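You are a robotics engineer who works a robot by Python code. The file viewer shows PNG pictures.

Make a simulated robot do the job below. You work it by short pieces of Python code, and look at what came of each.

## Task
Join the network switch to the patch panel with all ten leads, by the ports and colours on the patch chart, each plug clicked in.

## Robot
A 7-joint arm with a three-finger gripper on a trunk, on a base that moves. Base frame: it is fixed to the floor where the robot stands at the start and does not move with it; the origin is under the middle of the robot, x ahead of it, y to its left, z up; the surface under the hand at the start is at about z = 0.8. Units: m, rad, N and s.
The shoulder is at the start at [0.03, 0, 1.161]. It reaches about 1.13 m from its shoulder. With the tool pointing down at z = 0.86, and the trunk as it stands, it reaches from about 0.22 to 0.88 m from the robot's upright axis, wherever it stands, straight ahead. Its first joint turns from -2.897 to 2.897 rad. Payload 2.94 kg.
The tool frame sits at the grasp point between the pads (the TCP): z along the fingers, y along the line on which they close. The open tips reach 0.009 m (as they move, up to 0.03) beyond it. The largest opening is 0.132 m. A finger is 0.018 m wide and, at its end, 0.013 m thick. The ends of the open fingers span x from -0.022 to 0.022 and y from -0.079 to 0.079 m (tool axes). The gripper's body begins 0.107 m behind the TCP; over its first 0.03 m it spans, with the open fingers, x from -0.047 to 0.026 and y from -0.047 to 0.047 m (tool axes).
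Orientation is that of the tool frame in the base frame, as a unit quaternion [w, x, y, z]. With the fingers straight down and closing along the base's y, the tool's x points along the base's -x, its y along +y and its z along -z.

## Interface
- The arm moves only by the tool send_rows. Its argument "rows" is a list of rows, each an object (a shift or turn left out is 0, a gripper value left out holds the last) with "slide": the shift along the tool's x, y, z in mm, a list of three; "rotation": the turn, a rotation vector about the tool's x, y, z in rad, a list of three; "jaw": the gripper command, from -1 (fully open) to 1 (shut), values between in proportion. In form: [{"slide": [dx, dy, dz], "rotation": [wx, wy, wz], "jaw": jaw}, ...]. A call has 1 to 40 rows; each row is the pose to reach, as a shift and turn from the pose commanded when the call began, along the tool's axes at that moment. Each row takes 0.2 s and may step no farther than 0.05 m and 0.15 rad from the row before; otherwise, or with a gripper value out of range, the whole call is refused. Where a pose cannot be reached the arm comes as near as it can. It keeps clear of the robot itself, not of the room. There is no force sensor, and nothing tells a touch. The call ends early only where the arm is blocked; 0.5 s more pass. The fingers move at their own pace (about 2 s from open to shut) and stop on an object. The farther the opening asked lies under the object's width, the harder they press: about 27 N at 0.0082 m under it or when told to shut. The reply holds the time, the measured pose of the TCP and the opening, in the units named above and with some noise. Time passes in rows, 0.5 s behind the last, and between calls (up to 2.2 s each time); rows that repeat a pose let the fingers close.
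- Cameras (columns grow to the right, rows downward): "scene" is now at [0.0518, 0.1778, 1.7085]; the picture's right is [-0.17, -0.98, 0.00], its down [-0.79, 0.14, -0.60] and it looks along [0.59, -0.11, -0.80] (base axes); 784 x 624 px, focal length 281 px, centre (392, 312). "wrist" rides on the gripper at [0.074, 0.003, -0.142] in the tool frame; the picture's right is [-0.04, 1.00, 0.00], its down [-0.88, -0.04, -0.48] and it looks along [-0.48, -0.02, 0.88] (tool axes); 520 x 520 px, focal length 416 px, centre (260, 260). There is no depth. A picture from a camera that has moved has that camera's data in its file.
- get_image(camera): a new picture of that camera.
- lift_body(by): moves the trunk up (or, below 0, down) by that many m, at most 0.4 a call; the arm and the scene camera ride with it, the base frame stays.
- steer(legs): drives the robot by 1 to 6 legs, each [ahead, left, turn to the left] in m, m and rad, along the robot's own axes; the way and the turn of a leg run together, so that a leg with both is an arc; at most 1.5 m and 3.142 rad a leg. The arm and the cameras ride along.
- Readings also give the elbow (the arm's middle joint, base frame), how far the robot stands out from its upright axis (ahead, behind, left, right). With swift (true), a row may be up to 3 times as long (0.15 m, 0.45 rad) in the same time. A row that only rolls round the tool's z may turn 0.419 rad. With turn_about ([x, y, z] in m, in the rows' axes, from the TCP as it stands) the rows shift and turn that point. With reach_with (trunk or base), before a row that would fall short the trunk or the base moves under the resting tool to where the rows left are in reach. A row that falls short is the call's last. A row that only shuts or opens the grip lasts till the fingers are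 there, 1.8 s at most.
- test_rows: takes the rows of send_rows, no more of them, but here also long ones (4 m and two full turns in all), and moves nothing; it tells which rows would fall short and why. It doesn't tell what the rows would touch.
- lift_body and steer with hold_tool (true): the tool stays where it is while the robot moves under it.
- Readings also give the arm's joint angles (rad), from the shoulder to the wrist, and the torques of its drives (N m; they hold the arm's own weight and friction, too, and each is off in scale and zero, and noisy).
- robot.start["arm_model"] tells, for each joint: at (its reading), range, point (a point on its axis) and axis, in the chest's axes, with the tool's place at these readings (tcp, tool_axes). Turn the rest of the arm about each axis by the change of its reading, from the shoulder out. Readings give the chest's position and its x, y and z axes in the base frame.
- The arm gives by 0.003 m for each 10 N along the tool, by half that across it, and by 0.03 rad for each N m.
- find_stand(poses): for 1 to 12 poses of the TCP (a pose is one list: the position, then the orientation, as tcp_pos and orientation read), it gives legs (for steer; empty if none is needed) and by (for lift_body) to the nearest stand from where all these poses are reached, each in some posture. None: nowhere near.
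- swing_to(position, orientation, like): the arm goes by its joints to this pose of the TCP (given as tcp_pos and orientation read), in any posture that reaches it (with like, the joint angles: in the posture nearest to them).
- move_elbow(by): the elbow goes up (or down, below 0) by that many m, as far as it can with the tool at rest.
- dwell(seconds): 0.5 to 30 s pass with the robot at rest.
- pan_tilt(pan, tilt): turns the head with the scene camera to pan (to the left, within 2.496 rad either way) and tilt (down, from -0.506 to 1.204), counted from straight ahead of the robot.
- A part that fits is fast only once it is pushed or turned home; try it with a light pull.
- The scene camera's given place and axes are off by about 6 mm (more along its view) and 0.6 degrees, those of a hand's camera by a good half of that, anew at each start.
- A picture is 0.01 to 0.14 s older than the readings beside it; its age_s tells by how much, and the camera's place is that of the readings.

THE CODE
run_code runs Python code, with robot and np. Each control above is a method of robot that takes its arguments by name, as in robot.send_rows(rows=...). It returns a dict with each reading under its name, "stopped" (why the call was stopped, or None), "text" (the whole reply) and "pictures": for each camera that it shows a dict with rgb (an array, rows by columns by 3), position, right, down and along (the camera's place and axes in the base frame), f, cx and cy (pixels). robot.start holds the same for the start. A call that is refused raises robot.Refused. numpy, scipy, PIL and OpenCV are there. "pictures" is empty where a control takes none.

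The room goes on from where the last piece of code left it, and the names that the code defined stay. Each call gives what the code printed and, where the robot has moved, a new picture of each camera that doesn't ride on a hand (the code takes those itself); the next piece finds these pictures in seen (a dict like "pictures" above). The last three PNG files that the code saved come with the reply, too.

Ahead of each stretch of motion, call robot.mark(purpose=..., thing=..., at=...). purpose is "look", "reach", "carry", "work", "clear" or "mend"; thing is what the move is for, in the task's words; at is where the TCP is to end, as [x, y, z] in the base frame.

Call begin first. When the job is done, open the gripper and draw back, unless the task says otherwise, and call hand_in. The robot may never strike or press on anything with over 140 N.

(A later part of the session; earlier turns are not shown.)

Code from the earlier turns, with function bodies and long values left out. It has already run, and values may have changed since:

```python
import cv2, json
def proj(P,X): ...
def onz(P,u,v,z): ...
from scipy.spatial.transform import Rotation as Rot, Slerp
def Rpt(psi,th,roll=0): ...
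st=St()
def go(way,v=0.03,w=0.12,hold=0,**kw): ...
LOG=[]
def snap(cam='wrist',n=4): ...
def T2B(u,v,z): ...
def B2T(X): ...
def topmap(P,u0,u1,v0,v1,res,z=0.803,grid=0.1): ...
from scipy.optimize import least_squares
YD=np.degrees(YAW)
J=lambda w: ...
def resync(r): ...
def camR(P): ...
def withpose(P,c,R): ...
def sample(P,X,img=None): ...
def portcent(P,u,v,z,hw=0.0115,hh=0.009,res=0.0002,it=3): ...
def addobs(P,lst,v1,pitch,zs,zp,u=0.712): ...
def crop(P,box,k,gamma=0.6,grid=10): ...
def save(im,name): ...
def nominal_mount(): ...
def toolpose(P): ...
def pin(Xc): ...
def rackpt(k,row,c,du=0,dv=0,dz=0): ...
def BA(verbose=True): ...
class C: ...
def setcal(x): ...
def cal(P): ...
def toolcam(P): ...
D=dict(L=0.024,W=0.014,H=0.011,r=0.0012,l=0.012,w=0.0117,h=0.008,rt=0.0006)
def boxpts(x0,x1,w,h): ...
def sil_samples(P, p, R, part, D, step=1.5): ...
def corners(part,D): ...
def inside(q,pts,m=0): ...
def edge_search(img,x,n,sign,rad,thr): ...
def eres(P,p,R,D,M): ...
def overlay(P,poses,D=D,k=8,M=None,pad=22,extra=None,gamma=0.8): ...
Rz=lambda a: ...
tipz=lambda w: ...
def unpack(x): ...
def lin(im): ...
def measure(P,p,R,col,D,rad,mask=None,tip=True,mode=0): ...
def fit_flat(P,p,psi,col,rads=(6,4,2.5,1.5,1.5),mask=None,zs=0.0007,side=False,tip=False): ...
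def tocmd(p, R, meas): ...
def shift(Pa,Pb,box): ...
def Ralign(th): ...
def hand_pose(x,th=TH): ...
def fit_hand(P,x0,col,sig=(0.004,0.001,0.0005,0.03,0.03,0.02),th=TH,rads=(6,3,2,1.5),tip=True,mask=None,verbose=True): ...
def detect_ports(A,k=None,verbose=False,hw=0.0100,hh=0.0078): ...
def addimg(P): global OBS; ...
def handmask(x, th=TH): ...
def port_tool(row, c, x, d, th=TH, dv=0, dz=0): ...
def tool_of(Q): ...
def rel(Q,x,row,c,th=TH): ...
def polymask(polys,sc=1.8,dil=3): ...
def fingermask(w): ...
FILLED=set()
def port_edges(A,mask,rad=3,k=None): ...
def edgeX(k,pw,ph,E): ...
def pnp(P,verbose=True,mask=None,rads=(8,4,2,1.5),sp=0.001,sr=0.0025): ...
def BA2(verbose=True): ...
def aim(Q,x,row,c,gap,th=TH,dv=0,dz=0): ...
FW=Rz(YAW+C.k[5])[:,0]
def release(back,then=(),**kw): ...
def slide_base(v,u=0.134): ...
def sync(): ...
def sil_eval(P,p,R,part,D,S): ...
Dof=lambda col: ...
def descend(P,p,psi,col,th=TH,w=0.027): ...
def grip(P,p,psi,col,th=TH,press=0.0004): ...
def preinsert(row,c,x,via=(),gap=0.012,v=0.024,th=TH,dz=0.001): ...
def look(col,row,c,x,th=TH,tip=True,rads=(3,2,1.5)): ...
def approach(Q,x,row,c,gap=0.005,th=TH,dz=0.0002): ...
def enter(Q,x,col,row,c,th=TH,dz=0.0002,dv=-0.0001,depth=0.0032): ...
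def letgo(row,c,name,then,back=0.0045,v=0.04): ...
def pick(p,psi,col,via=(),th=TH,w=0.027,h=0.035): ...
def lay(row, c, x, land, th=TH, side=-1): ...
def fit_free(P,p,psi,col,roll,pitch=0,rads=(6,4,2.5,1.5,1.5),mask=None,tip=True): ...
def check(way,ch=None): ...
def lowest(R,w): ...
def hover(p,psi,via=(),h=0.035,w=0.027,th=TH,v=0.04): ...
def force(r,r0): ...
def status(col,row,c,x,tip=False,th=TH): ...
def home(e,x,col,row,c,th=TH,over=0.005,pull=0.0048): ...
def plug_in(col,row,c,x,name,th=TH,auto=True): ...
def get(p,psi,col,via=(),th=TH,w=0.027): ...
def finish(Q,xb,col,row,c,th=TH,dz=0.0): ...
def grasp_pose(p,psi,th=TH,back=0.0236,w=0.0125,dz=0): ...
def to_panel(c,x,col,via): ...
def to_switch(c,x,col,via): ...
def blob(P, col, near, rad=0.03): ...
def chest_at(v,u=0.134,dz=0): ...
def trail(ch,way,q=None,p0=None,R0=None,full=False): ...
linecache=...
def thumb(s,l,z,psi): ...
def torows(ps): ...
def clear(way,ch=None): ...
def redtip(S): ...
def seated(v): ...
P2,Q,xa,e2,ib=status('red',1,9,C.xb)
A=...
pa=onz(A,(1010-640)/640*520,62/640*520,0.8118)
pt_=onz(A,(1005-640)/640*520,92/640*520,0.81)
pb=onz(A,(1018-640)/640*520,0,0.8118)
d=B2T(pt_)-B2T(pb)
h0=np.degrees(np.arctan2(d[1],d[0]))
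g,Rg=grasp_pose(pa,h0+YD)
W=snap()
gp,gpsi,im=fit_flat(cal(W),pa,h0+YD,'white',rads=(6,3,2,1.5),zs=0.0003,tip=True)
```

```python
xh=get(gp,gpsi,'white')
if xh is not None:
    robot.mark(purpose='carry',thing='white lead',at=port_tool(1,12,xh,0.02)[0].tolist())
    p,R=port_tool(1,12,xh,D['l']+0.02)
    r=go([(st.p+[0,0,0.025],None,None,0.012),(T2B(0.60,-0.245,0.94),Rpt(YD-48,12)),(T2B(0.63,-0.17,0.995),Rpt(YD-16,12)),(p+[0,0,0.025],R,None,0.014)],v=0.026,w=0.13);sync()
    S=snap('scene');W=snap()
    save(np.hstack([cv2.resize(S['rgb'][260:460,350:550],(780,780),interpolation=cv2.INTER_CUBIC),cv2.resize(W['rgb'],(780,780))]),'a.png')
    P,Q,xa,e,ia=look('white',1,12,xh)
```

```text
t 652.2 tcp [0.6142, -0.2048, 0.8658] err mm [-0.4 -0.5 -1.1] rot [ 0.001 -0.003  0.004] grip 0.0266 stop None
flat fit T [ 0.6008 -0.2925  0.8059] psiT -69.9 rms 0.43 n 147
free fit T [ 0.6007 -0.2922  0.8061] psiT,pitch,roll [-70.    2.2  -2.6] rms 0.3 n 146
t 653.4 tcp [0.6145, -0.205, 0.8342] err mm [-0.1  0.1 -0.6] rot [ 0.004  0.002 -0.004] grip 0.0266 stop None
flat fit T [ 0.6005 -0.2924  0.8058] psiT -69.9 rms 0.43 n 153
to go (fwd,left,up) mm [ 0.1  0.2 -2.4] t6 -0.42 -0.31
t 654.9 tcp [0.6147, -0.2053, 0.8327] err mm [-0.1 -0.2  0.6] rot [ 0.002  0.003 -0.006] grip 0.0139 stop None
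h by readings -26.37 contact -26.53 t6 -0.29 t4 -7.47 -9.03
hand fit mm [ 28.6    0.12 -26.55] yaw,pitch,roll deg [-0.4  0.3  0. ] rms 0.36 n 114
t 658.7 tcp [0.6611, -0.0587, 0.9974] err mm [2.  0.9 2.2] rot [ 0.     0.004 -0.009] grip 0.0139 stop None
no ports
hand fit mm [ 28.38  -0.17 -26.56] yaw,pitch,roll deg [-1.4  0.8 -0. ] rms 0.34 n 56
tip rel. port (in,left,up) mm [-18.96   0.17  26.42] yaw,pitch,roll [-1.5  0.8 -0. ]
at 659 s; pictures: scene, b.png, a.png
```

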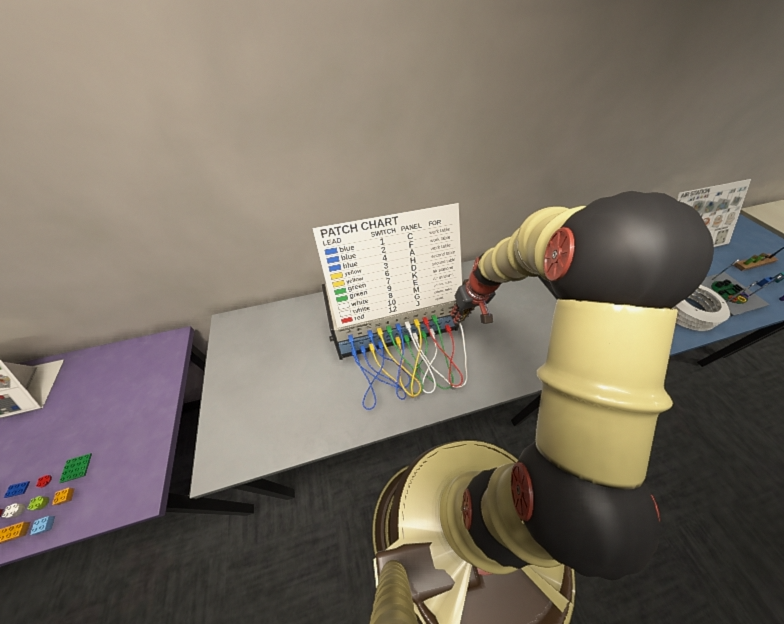

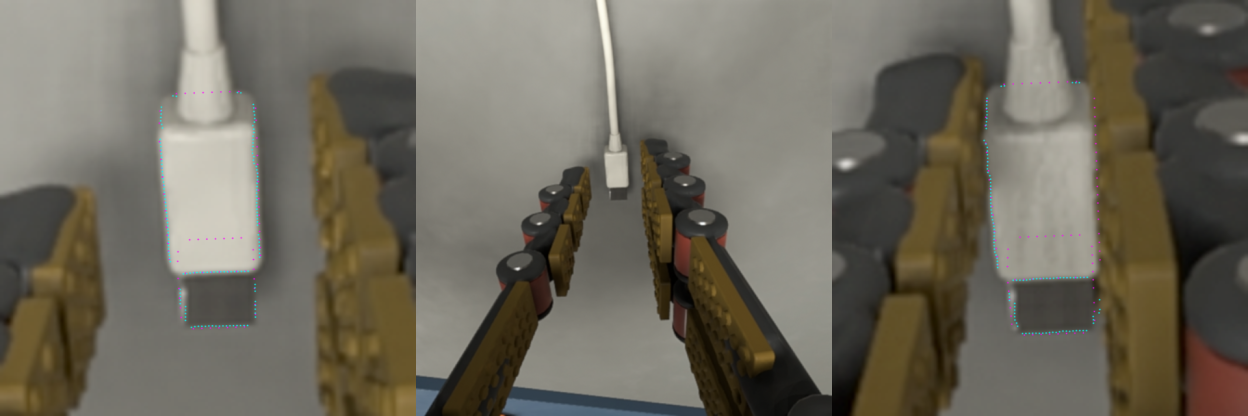

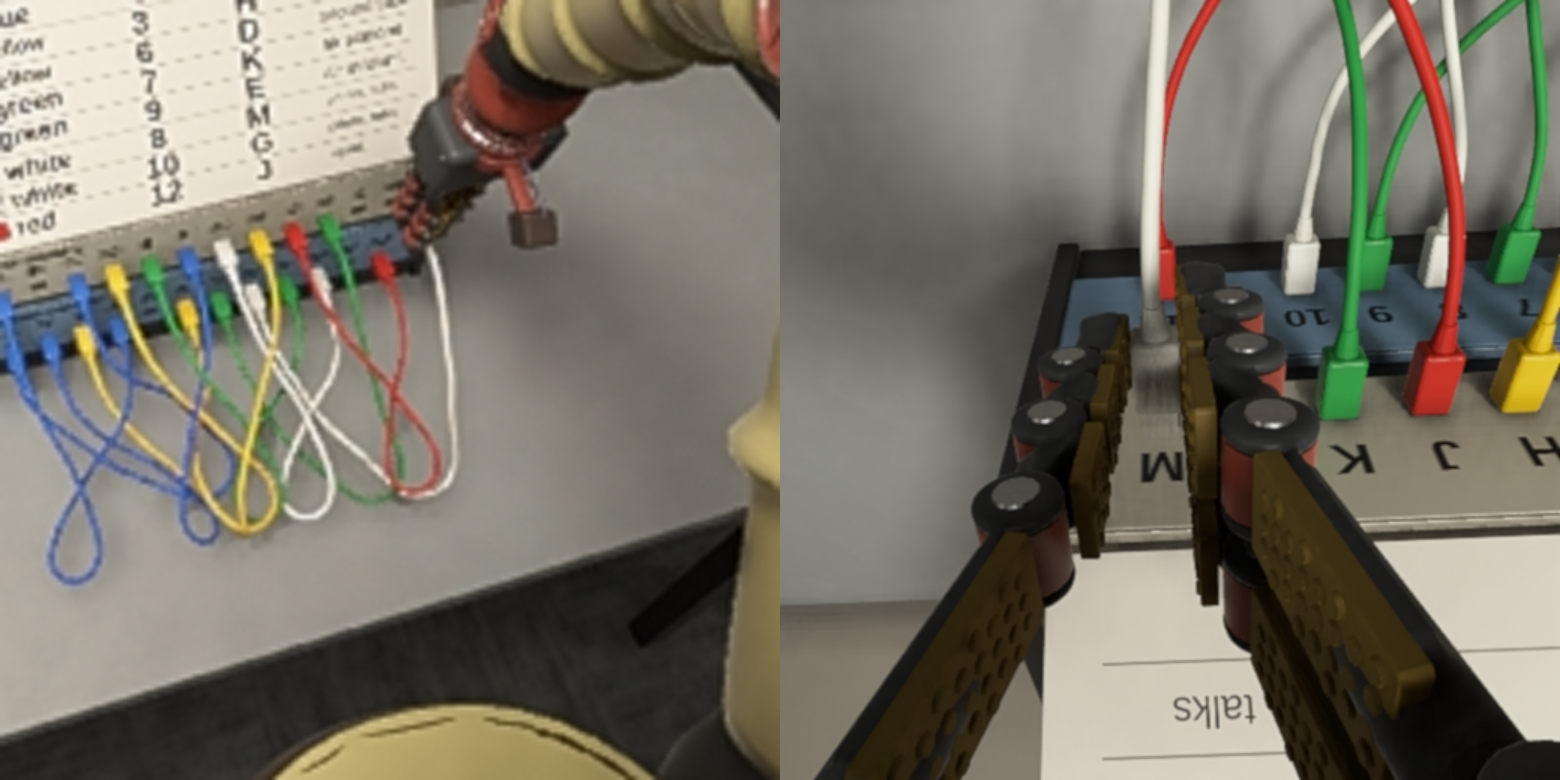

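```python
def patch(A,row,c,res=0.0002,hw=0.012,z0=0.010,z1=0.034):
    dv=np.arange(-hw,hw,res);dz=np.arange(z0,z1,res);o=rackpt(C.k,row,c);a=rackpt(C.k,row,c,0,1.0,0)-o;b=rackpt(C.k,row,c,0,0,1.0)-o
    X=o+dv[None,:,None]*a+dz[:,None,None]*b;q=proj(A,X).astype(np.float32)-0.5
    im=cv2.remap(A['rgb'].astype(np.float32).mean(-1),q[...,0],q[...,1],cv2.INTER_CUBIC)
    m=fingermask(A['r']['grip_width']);occ=cv2.remap(m.astype(np.float32),q[...,0],q[...,1],cv2.INTER_NEAREST,borderMode=cv2.BORDER_CONSTANT,borderValue=1)
    rgb=cv2.remap(A['rgb'],q[...,0],q[...,1],cv2.INTER_LINEAR)
    return im,occ.mean(),rgb,(o,a,b,(z0+z1)/2)
def pnp_old(P,filled):
    global FILLED
    sv=set(FILLED);FILLED.clear();FILLED.update(filled)
    try: Q,o=pnp(P,verbose=True)
    finally: FILLED.clear();FILLED.update(sv)
    return Q
base_f={(0,1),(0,2),(0,3),(0,4),(0,6),(0,7),(1,1),(1,3),(1,4),(1,6)}
refs=[]
for P_ in LOG:
    if P_['cam']!='wrist' or P_['r']['grip_width']>0.017 or 'F' in P_: continue
    T=B2T(P_['cmd'][0])
    if 0.64<T[0]<0.67 and -0.07<T[1]<0.04 and 0.87<T[2]<1.02 and P_['id']>140: refs.append(P_);print(P_['id'],T.round(3))
Pc=LOG[-1]
save(np.vstack([np.hstack([patch(cal(p),r_,c)[2][::-1,::-1] for c in range(7,13)]) for p in (Pc,) for r_ in (1,0)]),'a.png')
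```

```text
157 [0.648 0.034 0.952]
158 [0.648 0.034 0.952]
159 [0.665 0.034 0.886]
191 [ 0.649 -0.062  0.925]
192 [ 0.665 -0.064  0.886]
207 [ 0.646 -0.027  0.95 ]
208 [ 0.646 -0.027  0.95 ]
209 [ 0.664 -0.03   0.885]
229 [ 0.649 -0.063  0.987]
230 [ 0.649 -0.063  0.987]
231 [ 0.664 -0.063  0.971]
244 [0.65  0.001 0.945]
245 [0.65  0.001 0.945]
246 [0.665 0.001 0.885]
256 [0.649 0.036 1.008]
257 [0.649 0.036 1.008]
258 [0.664 0.034 0.97 ]
267 [0.649 0.001 1.003]
268 [0.649 0.001 1.003]
269 [0.664 0.002 0.97 ]
346 [ 0.65  -0.031  1.007]
347 [ 0.65  -0.031  1.007]
348 [ 0.664 -0.031  0.972]
at 659 s; pictures: a.png
```

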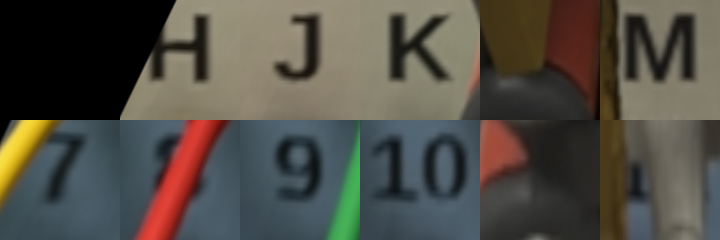

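```python
def lab(A,row,c,hw=0.0115):
    im,occ,rgb,(o,a,b,zc)=patch(A,row,c,0.0002,hw,0.0155,0.0345)
    L=im;bg=cv2.GaussianBlur(cv2.morphologyEx(L,cv2.MORPH_CLOSE,np.ones((35,35),np.uint8)),(0,0),6)
    dk=np.clip(1-L/(bg+1e-3)-0.25,0,None)
    rgbf=rgb.astype(float);chrom=(rgbf.max(-1)-rgbf.min(-1));bad=(chrom>(42 if row else 48)).mean()
    edge=max(dk[:3].max(),dk[-3:].max(),dk[:,:2].max(),dk[:,-2:].max())
    if dk.sum()<50 or bad>0.01 or edge>0.12 or L.max()>(215 if row else 135): return None
    yy,xx=np.indices(dk.shape);dv=-hw+0.0002*(dk*xx).sum()/dk.sum();dz=0.0155+0.0002*(dk*yy).sum()/dk.sum()
    return np.array([dv,dz]),dk.sum()
Fk=base_f|{(0,10),(0,9),(1,5)}
REF={}
for i,fl in ((158,base_f-{(0,7),(1,6)}),(159,base_f-{(0,7),(1,6)}),(191,base_f),(192,base_f),(208,base_f|{(0,10)}),(230,Fk),(231,Fk),(347,Fk|{(1,10),(0,8),(1,7),(1,8),(0,12)}),(348,Fk|{(1,10),(0,8),(1,7),(1,8),(0,12)})):
    Q_=pnp_old(LOG[i],fl)
    for row in (0,1):
        for c in range(7,13):
            l=lab(Q_,row,c)
            if l: REF.setdefault((row,c),[]).append(np.r_[l[0]*1000,l[1]])
for k_,v in sorted(REF.items()): print(k_,np.round(v,2).tolist())
```

```text
pnp [(0, 5), (0, 9), (0, 10), (0, 11), (0, 12), (1, 5), (1, 7), (1, 9), (1, 10)] n 210 / 214 corr [0.9 0.4 0.1 1.  1.7 1.4] rms 0.23
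pnp [(0, 5), (0, 7), (0, 9), (0, 10), (0, 11), (1, 7), (1, 8), (1, 9)] n 157 / 157 corr [-0.2  0.5  0.5  0.1 -0.6 -0.2] rms 0.35
pnp [(0, 5), (0, 8), (0, 12), (1, 7), (1, 10), (1, 11), (1, 12)] n 136 / 139 corr [ 0.2  1.   0.1  0.7  2.3 -1. ] rms 0.25
pnp [(0, 8), (0, 10), (0, 12), (1, 10), (1, 11)] n 118 / 118 corr [ 0.9  1.   0.2  0.7 -0.5 -0.2] rms 0.35
pnp [(0, 5), (0, 11), (0, 12), (1, 5), (1, 7), (1, 9), (1, 11), (1, 12)] n 175 / 180 corr [0.9 0.3 0.3 0.1 0.6 0.6] rms 0.25
pnp [(0, 5), (0, 8), (0, 11), (0, 12), (1, 7), (1, 8), (1, 10), (1, 12)] n 189 / 189 corr [ 1.3  0.9 -0.2 -0.9  1.5  1.3] rms 0.24
pnp [(0, 5), (0, 8), (0, 11), (0, 12), (1, 7), (1, 8), (1, 10), (1, 12)] n 201 / 201 corr [0.9 0.8 0.1 1.  0.4 0.3] rms 0.23
pnp [(0, 5), (0, 11), (1, 11), (1, 12)] n 100 / 100 corr [ 1.1  0.8 -0.3 -0.8  0.7  0.4] rms 0.26
pnp [(0, 5), (0, 11), (1, 9), (1, 11), (1, 12)] n 118 / 118 corr [1.2 0.9 0.2 0.5 2.  0.6] rms 0.25
(0, 7) [[-0.35, 25.25, 476.62], [-0.2, 25.3, 546.86], [-0.55, 25.12, 424.22], [-0.37, 25.5, 463.63], [-0.68, 25.1, 344.44], [-0.53, 25.05, 408.71]]
(0, 8) [[0.31, 24.01, 644.09], [0.17, 24.03, 663.82]]
(0, 10) [[-0.61, 23.89, 1043.82], [-0.42, 23.73, 1234.66]]
(0, 11) [[0.18, 23.48, 858.17], [0.52, 23.62, 751.99], [0.16, 23.88, 787.83]]
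(0, 12) [[-0.0, 23.61, 933.99], [0.14, 23.61, 826.05], [-0.12, 23.7, 825.19], [0.1, 23.68, 773.35], [0.33, 23.81, 821.41]]
(1, 7) [[0.48, 23.63, 891.99], [0.32, 23.76, 949.86]]
(1, 10) [[1.38, 23.79, 998.37]]
(1, 12) [[0.59, 24.15, 1261.52], [0.51, 24.12, 1360.06]]
at 659 s; pictures: none, as the robot has not moved
```

```python
QR={158:pnp_old(LOG[158],base_f-{(0,7),(1,6)}),191:pnp_old(LOG[191],base_f),208:pnp_old(LOG[208],base_f|{(0,10)}),230:pnp_old(LOG[230],Fk),231:pnp_old(LOG[231],Fk),159:pnp_old(LOG[159],base_f-{(0,7),(1,6)})}
save(np.vstack([np.hstack([patch(q,r_,c,0.0002,0.012,0.0145,0.0345)[2][::-1,::-1] for r_ in (1,0) for c in range(8,13)]) for q in QR.values()]),'a.png')
```

```text
pnp [(0, 5), (0, 9), (0, 10), (0, 11), (0, 12), (1, 5), (1, 7), (1, 9), (1, 10)] n 210 / 214 corr [0.9 0.4 0.1 1.  1.7 1.4] rms 0.23
pnp [(0, 5), (0, 8), (0, 12), (1, 7), (1, 10), (1, 11), (1, 12)] n 136 / 139 corr [ 0.2  1.   0.1  0.7  2.3 -1. ] rms 0.25
pnp [(0, 5), (0, 11), (0, 12), (1, 5), (1, 7), (1, 9), (1, 11), (1, 12)] n 175 / 180 corr [0.9 0.3 0.3 0.1 0.6 0.6] rms 0.25
pnp [(0, 5), (0, 8), (0, 11), (0, 12), (1, 7), (1, 8), (1, 10), (1, 12)] n 189 / 189 corr [ 1.3  0.9 -0.2 -0.9  1.5  1.3] rms 0.24
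pnp [(0, 5), (0, 8), (0, 11), (0, 12), (1, 7), (1, 8), (1, 10), (1, 12)] n 201 / 201 corr [0.9 0.8 0.1 1.  0.4 0.3] rms 0.23
pnp [(0, 5), (0, 7), (0, 9), (0, 10), (0, 11), (1, 7), (1, 8), (1, 9)] n 157 / 157 corr [-0.2  0.5  0.5  0.1 -0.6 -0.2] rms 0.35
at 659 s; pictures: a.png
```

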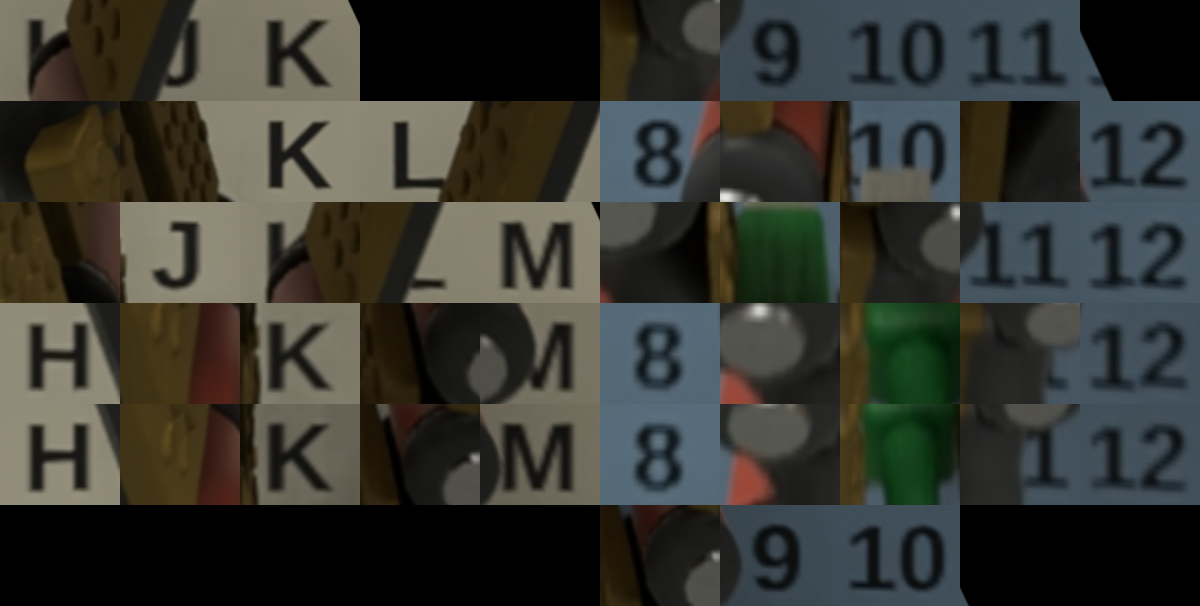

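```python
TP={(1,12):(208,0.0082),(1,10):(191,0.008),(1,9):(208,0.007),(1,8):(230,0.0075),(0,9):(159,0.007),(0,10):(159,0.0105),(0,7):(208,0.007)}
TM={k_:patch(QR[i],k_[0],k_[1],0.0002,hw,0.016,0.032)[0] for k_,(i,hw) in TP.items()}
def labels(Q,m=0.004):
    out=[]
    for k_,(i,hw) in TP.items():
        im,occ,rgb,(o,a,b,zc)=patch(Q,k_[0],k_[1],0.0002,hw+m,0.016-m,0.032+m)
        s=cv2.matchTemplate(im,TM[k_],cv2.TM_CCOEFF_NORMED);y,x=np.unravel_index(s.argmax(),s.shape)
        if s.max()<0.88 or not(0<y<s.shape[0]-1 and 0<x<s.shape[1]-1): continue
        sub=lambda a_,b_,c_:0.5*(a_-c_)/(a_-2*b_+c_)
        dx=(x+sub(*s[y,x-1:x+2]))*0.0002-m;dy=(y+sub(*s[y-1:y+2,x]))*0.0002-m
        out.append((k_,o+zc*b,proj(Q,o+dx*a+(zc+dy)*b),s.max()))
    return out
pnp0=pnp
def pnp(P,verbose=True,mask=None,rads=(8,4,2,1.5),sp=0.001,sr=0.0025):
    A=cal(P);c0=A['position'];R0=camR(A);Q=A;e=np.zeros(6)
    mask=fingermask(P['r']['grip_width']) if mask is None else mask
    for rad in (None,3,2,1.5):
        Ls=labels(Q);XL=np.array([l[1] for l in Ls]).reshape(-1,3);yl=np.array([l[2] for l in Ls]).reshape(-1,2)
        o=port_edges(Q,mask,rad) if rad else None
        if o is None or len(o[0])<4: E=np.zeros((0,6));X=np.zeros((0,3));y=n=np.zeros((0,2))
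        else: E,y,n=o;X=edgeX(C.k,C.pw,C.ph,E)
        def f(e):
            R_=Rot.from_rotvec(e[3:]).as_matrix()@R0
            return np.r_[((pin((X-c0-e[:3])@R_)-y)*n).sum(1),np.tile((pin((XL-c0-e[:3])@R_)-yl).ravel(),4),np.tile(np.r_[e[:3]/sp,e[3:]/sr]*0.1,16)]
        s=least_squares(f,e,x_scale=1e-3,loss='soft_l1',f_scale=0.5);e=s.x
        Q=withpose(P,c0+e[:3],Rot.from_rotvec(e[3:]).as_matrix()@R0)
    if verbose: print('pnp ports',len(E),'labels',[(l[0],round(float(l[3]),2)) for l in Ls],'res',s.fun[len(E):len(E)+2*len(Ls)].round(1),'corr',(e*1000).round(1))
    return Q,(E,y,n)
P,Q,xa,e,ia=look('white',1,12,xh)
```

```text
pnp ports 0 labels [((1, 12), 0.99), ((1, 10), 0.98), ((1, 9), 0.99), ((0, 9), 0.95), ((0, 10), 0.93)] res [ 0.1  0.  -0.2 -0.1  0.   0.   0.1  0.   0.  -0. ] corr [ 0.4  0.2 -0.8  1.4  0.7  0.4]
hand fit mm [ 28.52  -0.17 -26.56] yaw,pitch,roll deg [-1.4  0.6  0. ] rms 0.35 n 51
tip rel. port (in,left,up) mm [-18.43   0.59  25.59] yaw,pitch,roll [-1.5  0.6  0.1]
at 659 s; pictures: none, as the robot has not moved
```

```python
ok,Q,xc=plug_in('white',1,12,xh,'white plug into panel port M',auto=False)
```

```text
pnp ports 0 labels [((1, 12), 0.99), ((1, 10), 0.98), ((1, 9), 0.99), ((0, 9), 0.95), ((0, 10), 0.93)] res [ 0.1  0.  -0.2 -0.1  0.   0.   0.1  0.   0.  -0. ] corr [ 0.4  0.2 -0.8  1.4  0.7  0.3]
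hand fit mm [ 28.42  -0.15 -26.56] yaw,pitch,roll deg [-1.3  0.8  0. ] rms 0.39 n 55
tip rel. port (in,left,up) mm [-18.53   0.62  25.56] yaw,pitch,roll [-1.4  0.8  0.1]
t 659.9 tcp [0.6737, -0.0609, 0.9696] err mm [-0.7 -1.8 -2. ] rot [ 0.001 -0.001  0.01 ] grip 0.0139 stop None
pnp ports 9 labels [((1, 12), 0.98), ((1, 10), 0.98), ((1, 9), 0.99), ((0, 9), 0.89), ((0, 10), 0.95)] res [ 0.2 -0.1 -0.1 -0.   0.1  0.2 -0.3 -0.1  0.2  0. ] corr [ 0.5  1.7  0.1 -0.6 -0.4 -0.7]
hand fit mm [ 28.54  -0.27 -26.54] yaw,pitch,roll deg [-1.5  0.5 -0. ] rms 0.32 n 113
tip rel. port (in,left,up) mm [-5.17 -0.66  0.21] yaw,pitch,roll [ 0.2 -0.4 -0.1]
STOP before entering
at 660 s; pictures: scene, a.png
```

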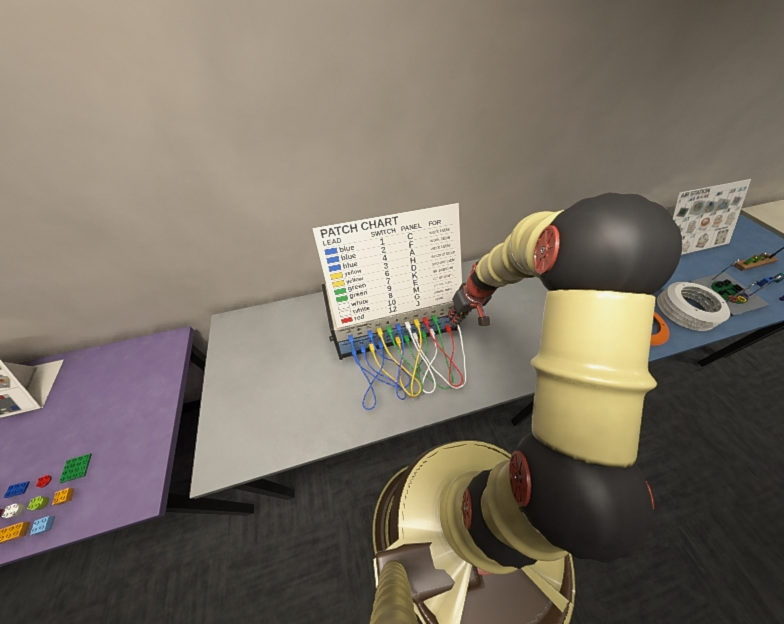

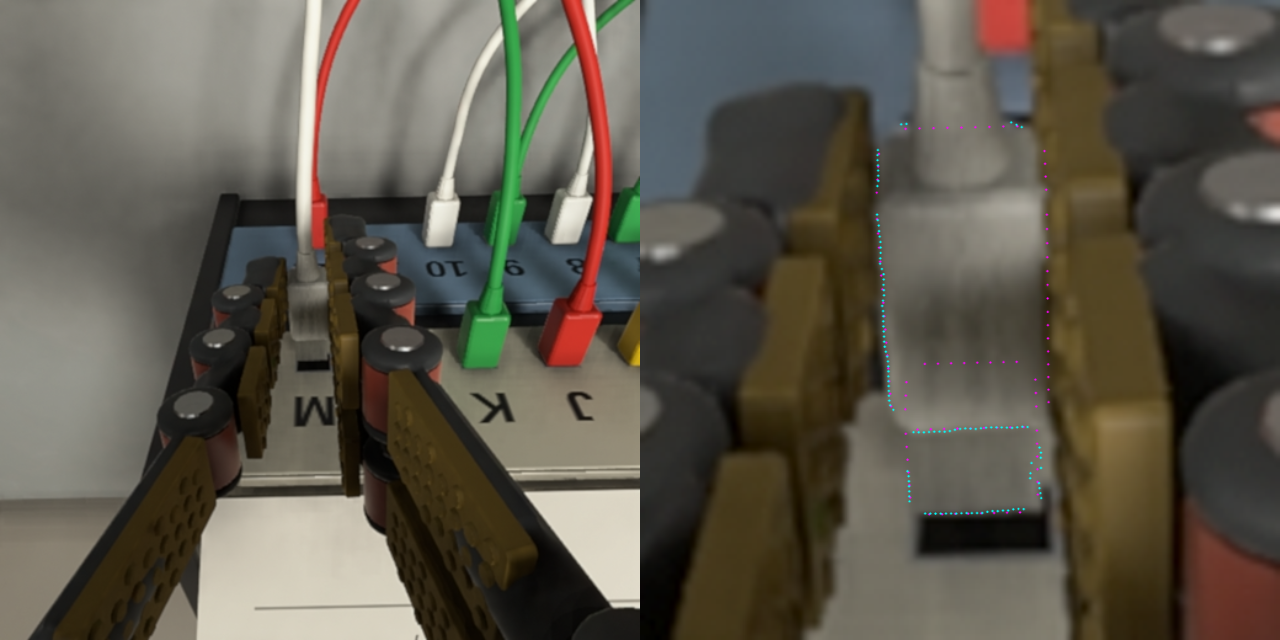

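```python
ok,Q,xc=finish(Q,C.xb,'white',1,12,dz=0.0001)
```

```text
t 661.2 tcp [0.6796, -0.0585, 0.97] err mm [-3.5 -0.8 -1.5] rot [ 0.001 -0.001  0.008] grip 0.0139 stop None
tip rel. port (in,left,up) mm [ 1.8   0.15 -0.2 ] yaw,pitch,roll [-0.5 -0.6 -0.1]
   in+up 1.6 unslipped [ 0.99  0.54 -0.34] s 29.34 force N [ 4.1  0.4 -0.7]
at 661 s; pictures: scene, a.png
```

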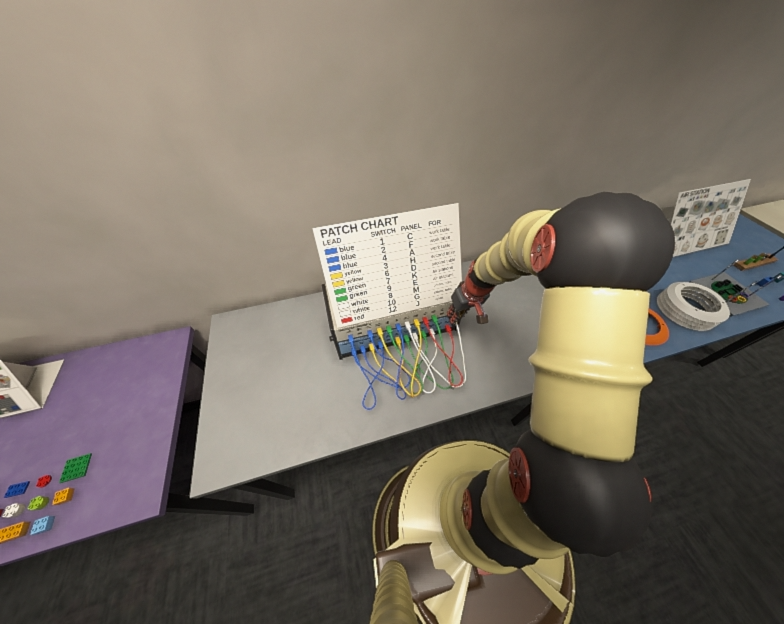

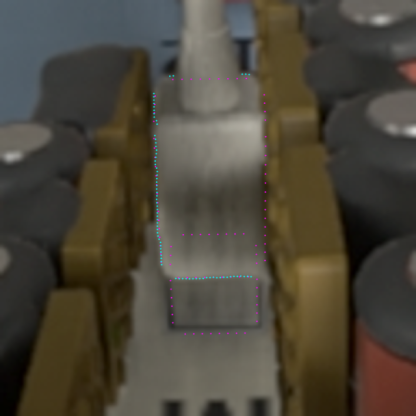

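```python
ok,im=home(np.array([0.0019,0,0]),C.xb,'white',1,12,pull=0.0056);save(im,'a.png')
```

```text
t 662.6 tcp [0.6895, -0.0582, 0.9708] err mm [-7.1 -1.8 -0.7] rot [0.    0.009 0.008] grip 0.0139 stop None
tip rel. port (in,left,up) mm [11.3   0.18 -0.07] yaw,pitch,roll [-0.6  0.3 -0.1]
   in+up 11.23 unslipped [10.49  0.57 -0.02] s 29.35 force N [14.6 -0.4 -3.8]
t 663.5 tcp [0.689, -0.0582, 0.9704] err mm [ 3.  -0.8 -1.1] rot [-0.    -0.007  0.006] grip 0.0139 stop None
tip rel. port (in,left,up) mm [10.99  0.24  0.17] yaw,pitch,roll [-0.4 -0.6 -0.2]
   in+up 11.16 unslipped [10.42  0.58  0.03] s 29.11 force N [-6.7 -0.6  3.1]
HELD
at 664 s; pictures: scene, a.png
```

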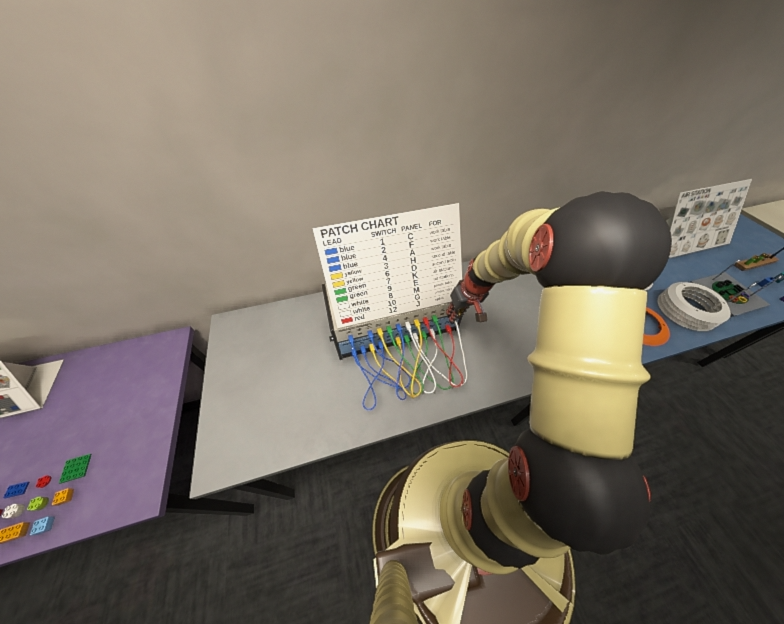

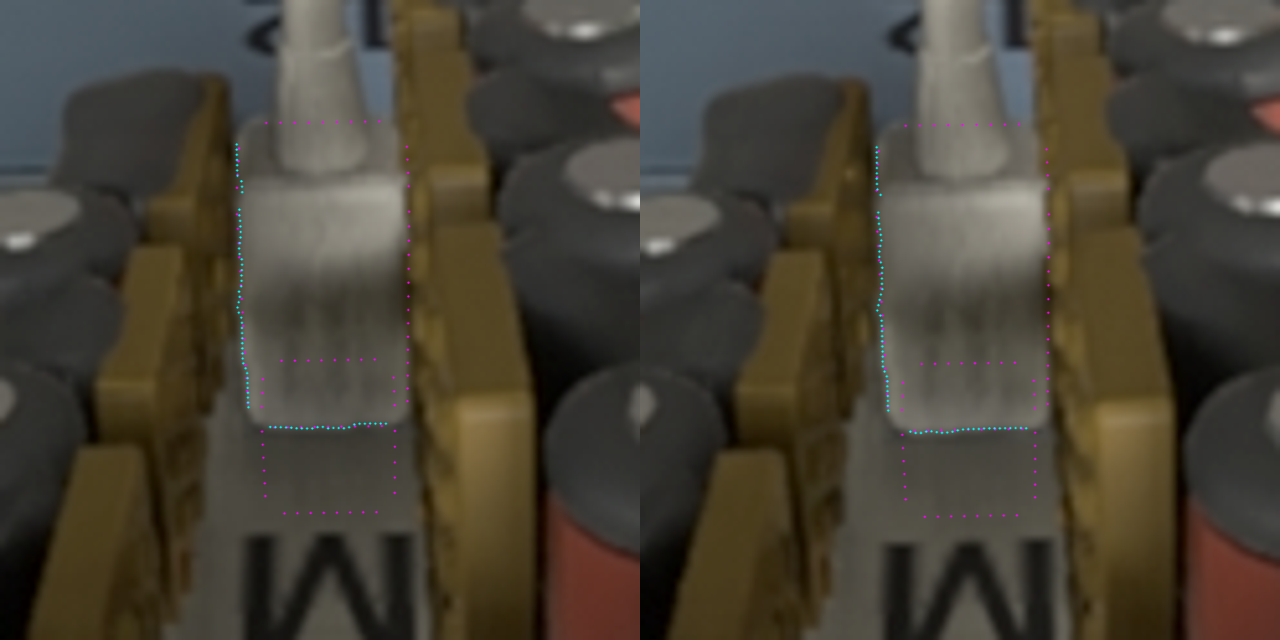

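```python
ks=[k for k in linecache.cache if k.startswith('code')]
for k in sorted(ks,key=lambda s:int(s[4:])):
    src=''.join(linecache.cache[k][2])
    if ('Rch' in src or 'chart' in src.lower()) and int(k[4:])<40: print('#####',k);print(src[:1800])
print([(P['id'],P['cam'],B2T(P['position']).round(2).tolist()) for P in LOG[:22]])
```

```text
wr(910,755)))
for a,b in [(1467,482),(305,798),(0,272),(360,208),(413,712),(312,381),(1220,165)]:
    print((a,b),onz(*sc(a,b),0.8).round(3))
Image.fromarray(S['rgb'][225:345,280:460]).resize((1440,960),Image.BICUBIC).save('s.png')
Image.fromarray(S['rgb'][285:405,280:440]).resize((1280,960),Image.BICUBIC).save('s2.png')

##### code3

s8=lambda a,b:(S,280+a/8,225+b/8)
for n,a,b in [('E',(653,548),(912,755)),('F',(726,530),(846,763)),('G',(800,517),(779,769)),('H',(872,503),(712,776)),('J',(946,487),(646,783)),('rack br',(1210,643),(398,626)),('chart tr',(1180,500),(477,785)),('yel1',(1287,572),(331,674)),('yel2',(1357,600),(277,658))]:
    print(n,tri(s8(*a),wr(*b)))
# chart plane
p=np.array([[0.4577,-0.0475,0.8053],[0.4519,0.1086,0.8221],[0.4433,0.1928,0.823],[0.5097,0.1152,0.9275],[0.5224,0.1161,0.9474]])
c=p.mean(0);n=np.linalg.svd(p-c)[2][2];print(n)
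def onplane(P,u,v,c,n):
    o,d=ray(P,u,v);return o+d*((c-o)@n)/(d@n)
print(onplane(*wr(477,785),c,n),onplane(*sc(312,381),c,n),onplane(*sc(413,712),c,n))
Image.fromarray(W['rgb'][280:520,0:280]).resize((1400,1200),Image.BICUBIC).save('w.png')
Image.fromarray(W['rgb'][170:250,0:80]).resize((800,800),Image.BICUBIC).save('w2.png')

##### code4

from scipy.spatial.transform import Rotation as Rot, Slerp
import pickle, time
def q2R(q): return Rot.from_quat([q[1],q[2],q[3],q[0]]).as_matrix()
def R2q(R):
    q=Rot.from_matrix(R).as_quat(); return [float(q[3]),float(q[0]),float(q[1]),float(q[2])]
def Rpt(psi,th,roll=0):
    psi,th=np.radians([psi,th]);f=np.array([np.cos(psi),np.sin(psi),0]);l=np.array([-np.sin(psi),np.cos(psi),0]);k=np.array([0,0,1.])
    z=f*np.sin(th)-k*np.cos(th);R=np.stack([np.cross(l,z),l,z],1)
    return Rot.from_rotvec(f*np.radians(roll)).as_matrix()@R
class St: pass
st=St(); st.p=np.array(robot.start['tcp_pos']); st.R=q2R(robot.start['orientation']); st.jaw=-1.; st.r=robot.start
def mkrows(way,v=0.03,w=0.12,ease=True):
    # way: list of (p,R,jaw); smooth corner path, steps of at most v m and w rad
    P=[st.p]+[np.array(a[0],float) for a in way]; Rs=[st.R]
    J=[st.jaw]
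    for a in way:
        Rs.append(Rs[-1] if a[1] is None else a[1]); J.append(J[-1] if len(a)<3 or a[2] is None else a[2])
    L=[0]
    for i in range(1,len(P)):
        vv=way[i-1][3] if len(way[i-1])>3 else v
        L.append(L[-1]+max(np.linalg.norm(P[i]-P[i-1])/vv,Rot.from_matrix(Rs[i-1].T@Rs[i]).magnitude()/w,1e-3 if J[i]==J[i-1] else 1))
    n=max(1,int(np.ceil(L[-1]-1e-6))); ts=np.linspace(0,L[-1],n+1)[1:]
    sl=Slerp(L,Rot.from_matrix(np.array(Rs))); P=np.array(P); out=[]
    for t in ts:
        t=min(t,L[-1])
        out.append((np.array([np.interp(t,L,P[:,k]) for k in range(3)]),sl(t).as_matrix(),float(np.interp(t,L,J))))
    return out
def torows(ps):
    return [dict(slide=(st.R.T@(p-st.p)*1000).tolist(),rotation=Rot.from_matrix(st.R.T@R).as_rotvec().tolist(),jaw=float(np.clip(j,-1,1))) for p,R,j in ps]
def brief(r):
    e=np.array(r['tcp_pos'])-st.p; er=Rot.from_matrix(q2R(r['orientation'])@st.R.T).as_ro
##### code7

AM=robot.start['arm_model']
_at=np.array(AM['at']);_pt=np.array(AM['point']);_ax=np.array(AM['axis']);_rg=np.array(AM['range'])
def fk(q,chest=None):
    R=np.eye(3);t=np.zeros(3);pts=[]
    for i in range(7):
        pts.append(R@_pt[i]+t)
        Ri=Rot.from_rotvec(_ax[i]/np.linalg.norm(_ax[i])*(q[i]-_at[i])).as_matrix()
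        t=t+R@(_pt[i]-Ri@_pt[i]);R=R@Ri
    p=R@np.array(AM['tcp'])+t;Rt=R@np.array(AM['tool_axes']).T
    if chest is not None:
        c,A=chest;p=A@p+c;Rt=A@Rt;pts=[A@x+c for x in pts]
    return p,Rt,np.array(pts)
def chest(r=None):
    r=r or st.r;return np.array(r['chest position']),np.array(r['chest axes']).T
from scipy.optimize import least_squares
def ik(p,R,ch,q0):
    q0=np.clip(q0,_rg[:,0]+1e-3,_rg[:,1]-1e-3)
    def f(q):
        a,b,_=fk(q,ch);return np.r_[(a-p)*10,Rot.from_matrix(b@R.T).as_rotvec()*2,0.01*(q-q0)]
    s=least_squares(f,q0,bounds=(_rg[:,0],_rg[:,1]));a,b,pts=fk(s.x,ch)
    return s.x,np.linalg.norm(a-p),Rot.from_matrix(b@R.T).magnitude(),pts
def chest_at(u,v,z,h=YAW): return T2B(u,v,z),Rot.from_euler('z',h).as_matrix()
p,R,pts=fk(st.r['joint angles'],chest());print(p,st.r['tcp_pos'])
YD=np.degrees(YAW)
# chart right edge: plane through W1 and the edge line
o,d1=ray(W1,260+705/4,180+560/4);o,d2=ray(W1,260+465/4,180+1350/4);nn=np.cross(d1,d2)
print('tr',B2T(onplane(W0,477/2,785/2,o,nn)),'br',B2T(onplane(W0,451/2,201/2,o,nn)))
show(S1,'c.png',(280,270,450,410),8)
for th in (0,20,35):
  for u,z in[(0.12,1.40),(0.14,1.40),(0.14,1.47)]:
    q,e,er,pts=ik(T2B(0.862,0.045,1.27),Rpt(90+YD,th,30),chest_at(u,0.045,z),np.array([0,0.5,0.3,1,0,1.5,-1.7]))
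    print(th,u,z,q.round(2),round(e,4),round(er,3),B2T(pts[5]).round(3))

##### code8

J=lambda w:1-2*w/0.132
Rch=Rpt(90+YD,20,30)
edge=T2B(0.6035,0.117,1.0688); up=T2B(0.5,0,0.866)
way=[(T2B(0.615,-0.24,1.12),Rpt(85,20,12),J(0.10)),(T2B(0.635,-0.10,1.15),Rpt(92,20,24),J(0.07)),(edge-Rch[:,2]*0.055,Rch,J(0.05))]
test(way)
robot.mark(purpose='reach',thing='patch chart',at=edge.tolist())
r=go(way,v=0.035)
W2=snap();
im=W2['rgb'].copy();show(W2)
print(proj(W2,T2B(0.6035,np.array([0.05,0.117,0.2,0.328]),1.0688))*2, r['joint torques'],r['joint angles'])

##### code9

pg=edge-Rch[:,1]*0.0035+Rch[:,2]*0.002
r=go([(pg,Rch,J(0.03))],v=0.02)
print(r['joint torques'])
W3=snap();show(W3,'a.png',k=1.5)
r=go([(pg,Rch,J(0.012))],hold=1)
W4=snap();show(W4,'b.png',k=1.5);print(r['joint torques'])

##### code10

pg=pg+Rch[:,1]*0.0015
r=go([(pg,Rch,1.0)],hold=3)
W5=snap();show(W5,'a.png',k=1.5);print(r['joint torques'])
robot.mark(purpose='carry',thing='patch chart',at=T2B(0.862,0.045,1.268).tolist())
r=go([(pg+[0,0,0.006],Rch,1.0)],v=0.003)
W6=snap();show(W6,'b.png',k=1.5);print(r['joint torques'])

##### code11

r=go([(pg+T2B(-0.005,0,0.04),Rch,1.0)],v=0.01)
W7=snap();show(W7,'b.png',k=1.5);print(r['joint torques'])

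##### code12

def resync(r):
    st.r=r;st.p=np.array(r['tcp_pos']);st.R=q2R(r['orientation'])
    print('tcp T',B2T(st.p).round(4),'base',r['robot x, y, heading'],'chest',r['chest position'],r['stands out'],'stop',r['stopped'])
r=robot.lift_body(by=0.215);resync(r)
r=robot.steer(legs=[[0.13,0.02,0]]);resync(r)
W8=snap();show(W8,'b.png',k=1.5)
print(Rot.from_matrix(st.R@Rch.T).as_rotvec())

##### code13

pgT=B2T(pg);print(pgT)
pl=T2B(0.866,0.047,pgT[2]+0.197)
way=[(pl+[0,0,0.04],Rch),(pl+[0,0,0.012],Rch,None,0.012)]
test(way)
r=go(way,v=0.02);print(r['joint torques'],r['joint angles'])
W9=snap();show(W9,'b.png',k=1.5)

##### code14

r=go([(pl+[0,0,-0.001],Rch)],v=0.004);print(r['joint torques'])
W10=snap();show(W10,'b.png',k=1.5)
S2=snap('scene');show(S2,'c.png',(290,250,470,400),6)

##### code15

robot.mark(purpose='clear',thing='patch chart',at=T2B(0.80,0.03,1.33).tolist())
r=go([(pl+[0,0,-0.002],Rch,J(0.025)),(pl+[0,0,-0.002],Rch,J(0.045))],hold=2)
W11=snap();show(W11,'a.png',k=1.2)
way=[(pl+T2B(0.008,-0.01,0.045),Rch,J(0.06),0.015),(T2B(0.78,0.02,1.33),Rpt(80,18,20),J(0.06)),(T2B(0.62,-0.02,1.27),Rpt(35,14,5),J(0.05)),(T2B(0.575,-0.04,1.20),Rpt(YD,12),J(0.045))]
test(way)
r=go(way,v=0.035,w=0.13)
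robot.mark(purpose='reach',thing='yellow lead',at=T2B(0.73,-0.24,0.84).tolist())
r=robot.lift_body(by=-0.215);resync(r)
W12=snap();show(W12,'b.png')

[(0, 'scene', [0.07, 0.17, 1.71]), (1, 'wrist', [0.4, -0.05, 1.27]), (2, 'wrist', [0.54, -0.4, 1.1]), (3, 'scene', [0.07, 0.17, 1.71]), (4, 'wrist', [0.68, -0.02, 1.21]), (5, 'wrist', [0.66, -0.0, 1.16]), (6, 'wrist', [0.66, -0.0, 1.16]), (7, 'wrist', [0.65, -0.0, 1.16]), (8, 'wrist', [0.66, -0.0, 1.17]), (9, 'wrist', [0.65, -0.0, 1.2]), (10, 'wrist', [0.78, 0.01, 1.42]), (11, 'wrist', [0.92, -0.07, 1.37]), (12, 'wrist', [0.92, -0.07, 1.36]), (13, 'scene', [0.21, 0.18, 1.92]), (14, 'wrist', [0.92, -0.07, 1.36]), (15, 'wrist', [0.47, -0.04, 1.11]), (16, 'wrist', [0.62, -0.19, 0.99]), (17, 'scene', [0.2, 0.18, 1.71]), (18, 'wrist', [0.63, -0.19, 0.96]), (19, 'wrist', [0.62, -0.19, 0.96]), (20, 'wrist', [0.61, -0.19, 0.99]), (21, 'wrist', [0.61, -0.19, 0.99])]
at 664 s; pictures: none, as the robot has not moved
```

```python
save(np.vstack([np.hstack([cv2.resize(LOG[i]['rgb'],(620,620),interpolation=cv2.INTER_CUBIC) for i in row]) for row in ((1,2,4),(7,9,12))]),'a.png')
S=snap('scene',8);save(np.hstack([topmap(LOG[0],0.38,0.75,-0.2,0.4,0.0007,z=0.801,grid=0.05),topmap(S,0.38,0.75,-0.2,0.4,0.0007,z=0.803,grid=0.05)]),'b.png')
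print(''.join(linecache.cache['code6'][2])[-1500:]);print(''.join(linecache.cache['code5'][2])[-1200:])
```

```text
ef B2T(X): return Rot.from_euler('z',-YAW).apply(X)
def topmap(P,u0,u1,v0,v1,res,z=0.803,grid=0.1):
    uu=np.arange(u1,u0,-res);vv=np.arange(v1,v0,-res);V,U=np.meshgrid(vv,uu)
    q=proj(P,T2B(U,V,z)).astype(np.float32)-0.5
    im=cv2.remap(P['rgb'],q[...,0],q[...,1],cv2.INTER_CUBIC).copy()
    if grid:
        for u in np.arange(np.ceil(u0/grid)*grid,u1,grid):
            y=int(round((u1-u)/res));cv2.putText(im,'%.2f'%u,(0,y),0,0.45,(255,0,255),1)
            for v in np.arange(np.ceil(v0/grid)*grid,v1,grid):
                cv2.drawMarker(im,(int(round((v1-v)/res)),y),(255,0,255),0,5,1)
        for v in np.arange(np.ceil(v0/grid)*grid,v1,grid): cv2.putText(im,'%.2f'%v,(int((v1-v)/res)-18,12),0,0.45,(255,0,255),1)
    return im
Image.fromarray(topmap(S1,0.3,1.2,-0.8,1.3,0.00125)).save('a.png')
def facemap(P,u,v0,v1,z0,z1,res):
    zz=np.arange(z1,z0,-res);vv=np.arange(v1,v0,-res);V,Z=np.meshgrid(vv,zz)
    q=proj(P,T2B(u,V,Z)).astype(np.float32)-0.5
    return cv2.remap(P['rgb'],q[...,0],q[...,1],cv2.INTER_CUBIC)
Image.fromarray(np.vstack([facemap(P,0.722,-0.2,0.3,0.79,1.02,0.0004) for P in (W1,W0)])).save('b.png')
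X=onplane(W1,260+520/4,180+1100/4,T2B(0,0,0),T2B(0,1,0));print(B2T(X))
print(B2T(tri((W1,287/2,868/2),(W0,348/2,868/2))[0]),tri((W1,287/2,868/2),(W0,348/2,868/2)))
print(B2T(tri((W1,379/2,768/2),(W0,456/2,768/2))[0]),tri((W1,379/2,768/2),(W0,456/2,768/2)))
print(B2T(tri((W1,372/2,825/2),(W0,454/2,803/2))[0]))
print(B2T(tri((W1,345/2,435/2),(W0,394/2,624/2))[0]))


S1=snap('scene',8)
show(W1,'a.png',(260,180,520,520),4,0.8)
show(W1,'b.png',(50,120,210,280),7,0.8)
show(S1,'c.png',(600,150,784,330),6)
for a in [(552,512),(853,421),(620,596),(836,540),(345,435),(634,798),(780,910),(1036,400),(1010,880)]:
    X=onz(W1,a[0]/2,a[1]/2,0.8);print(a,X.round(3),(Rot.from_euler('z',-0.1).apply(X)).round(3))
at 664 s; pictures: a.png, b.png
```

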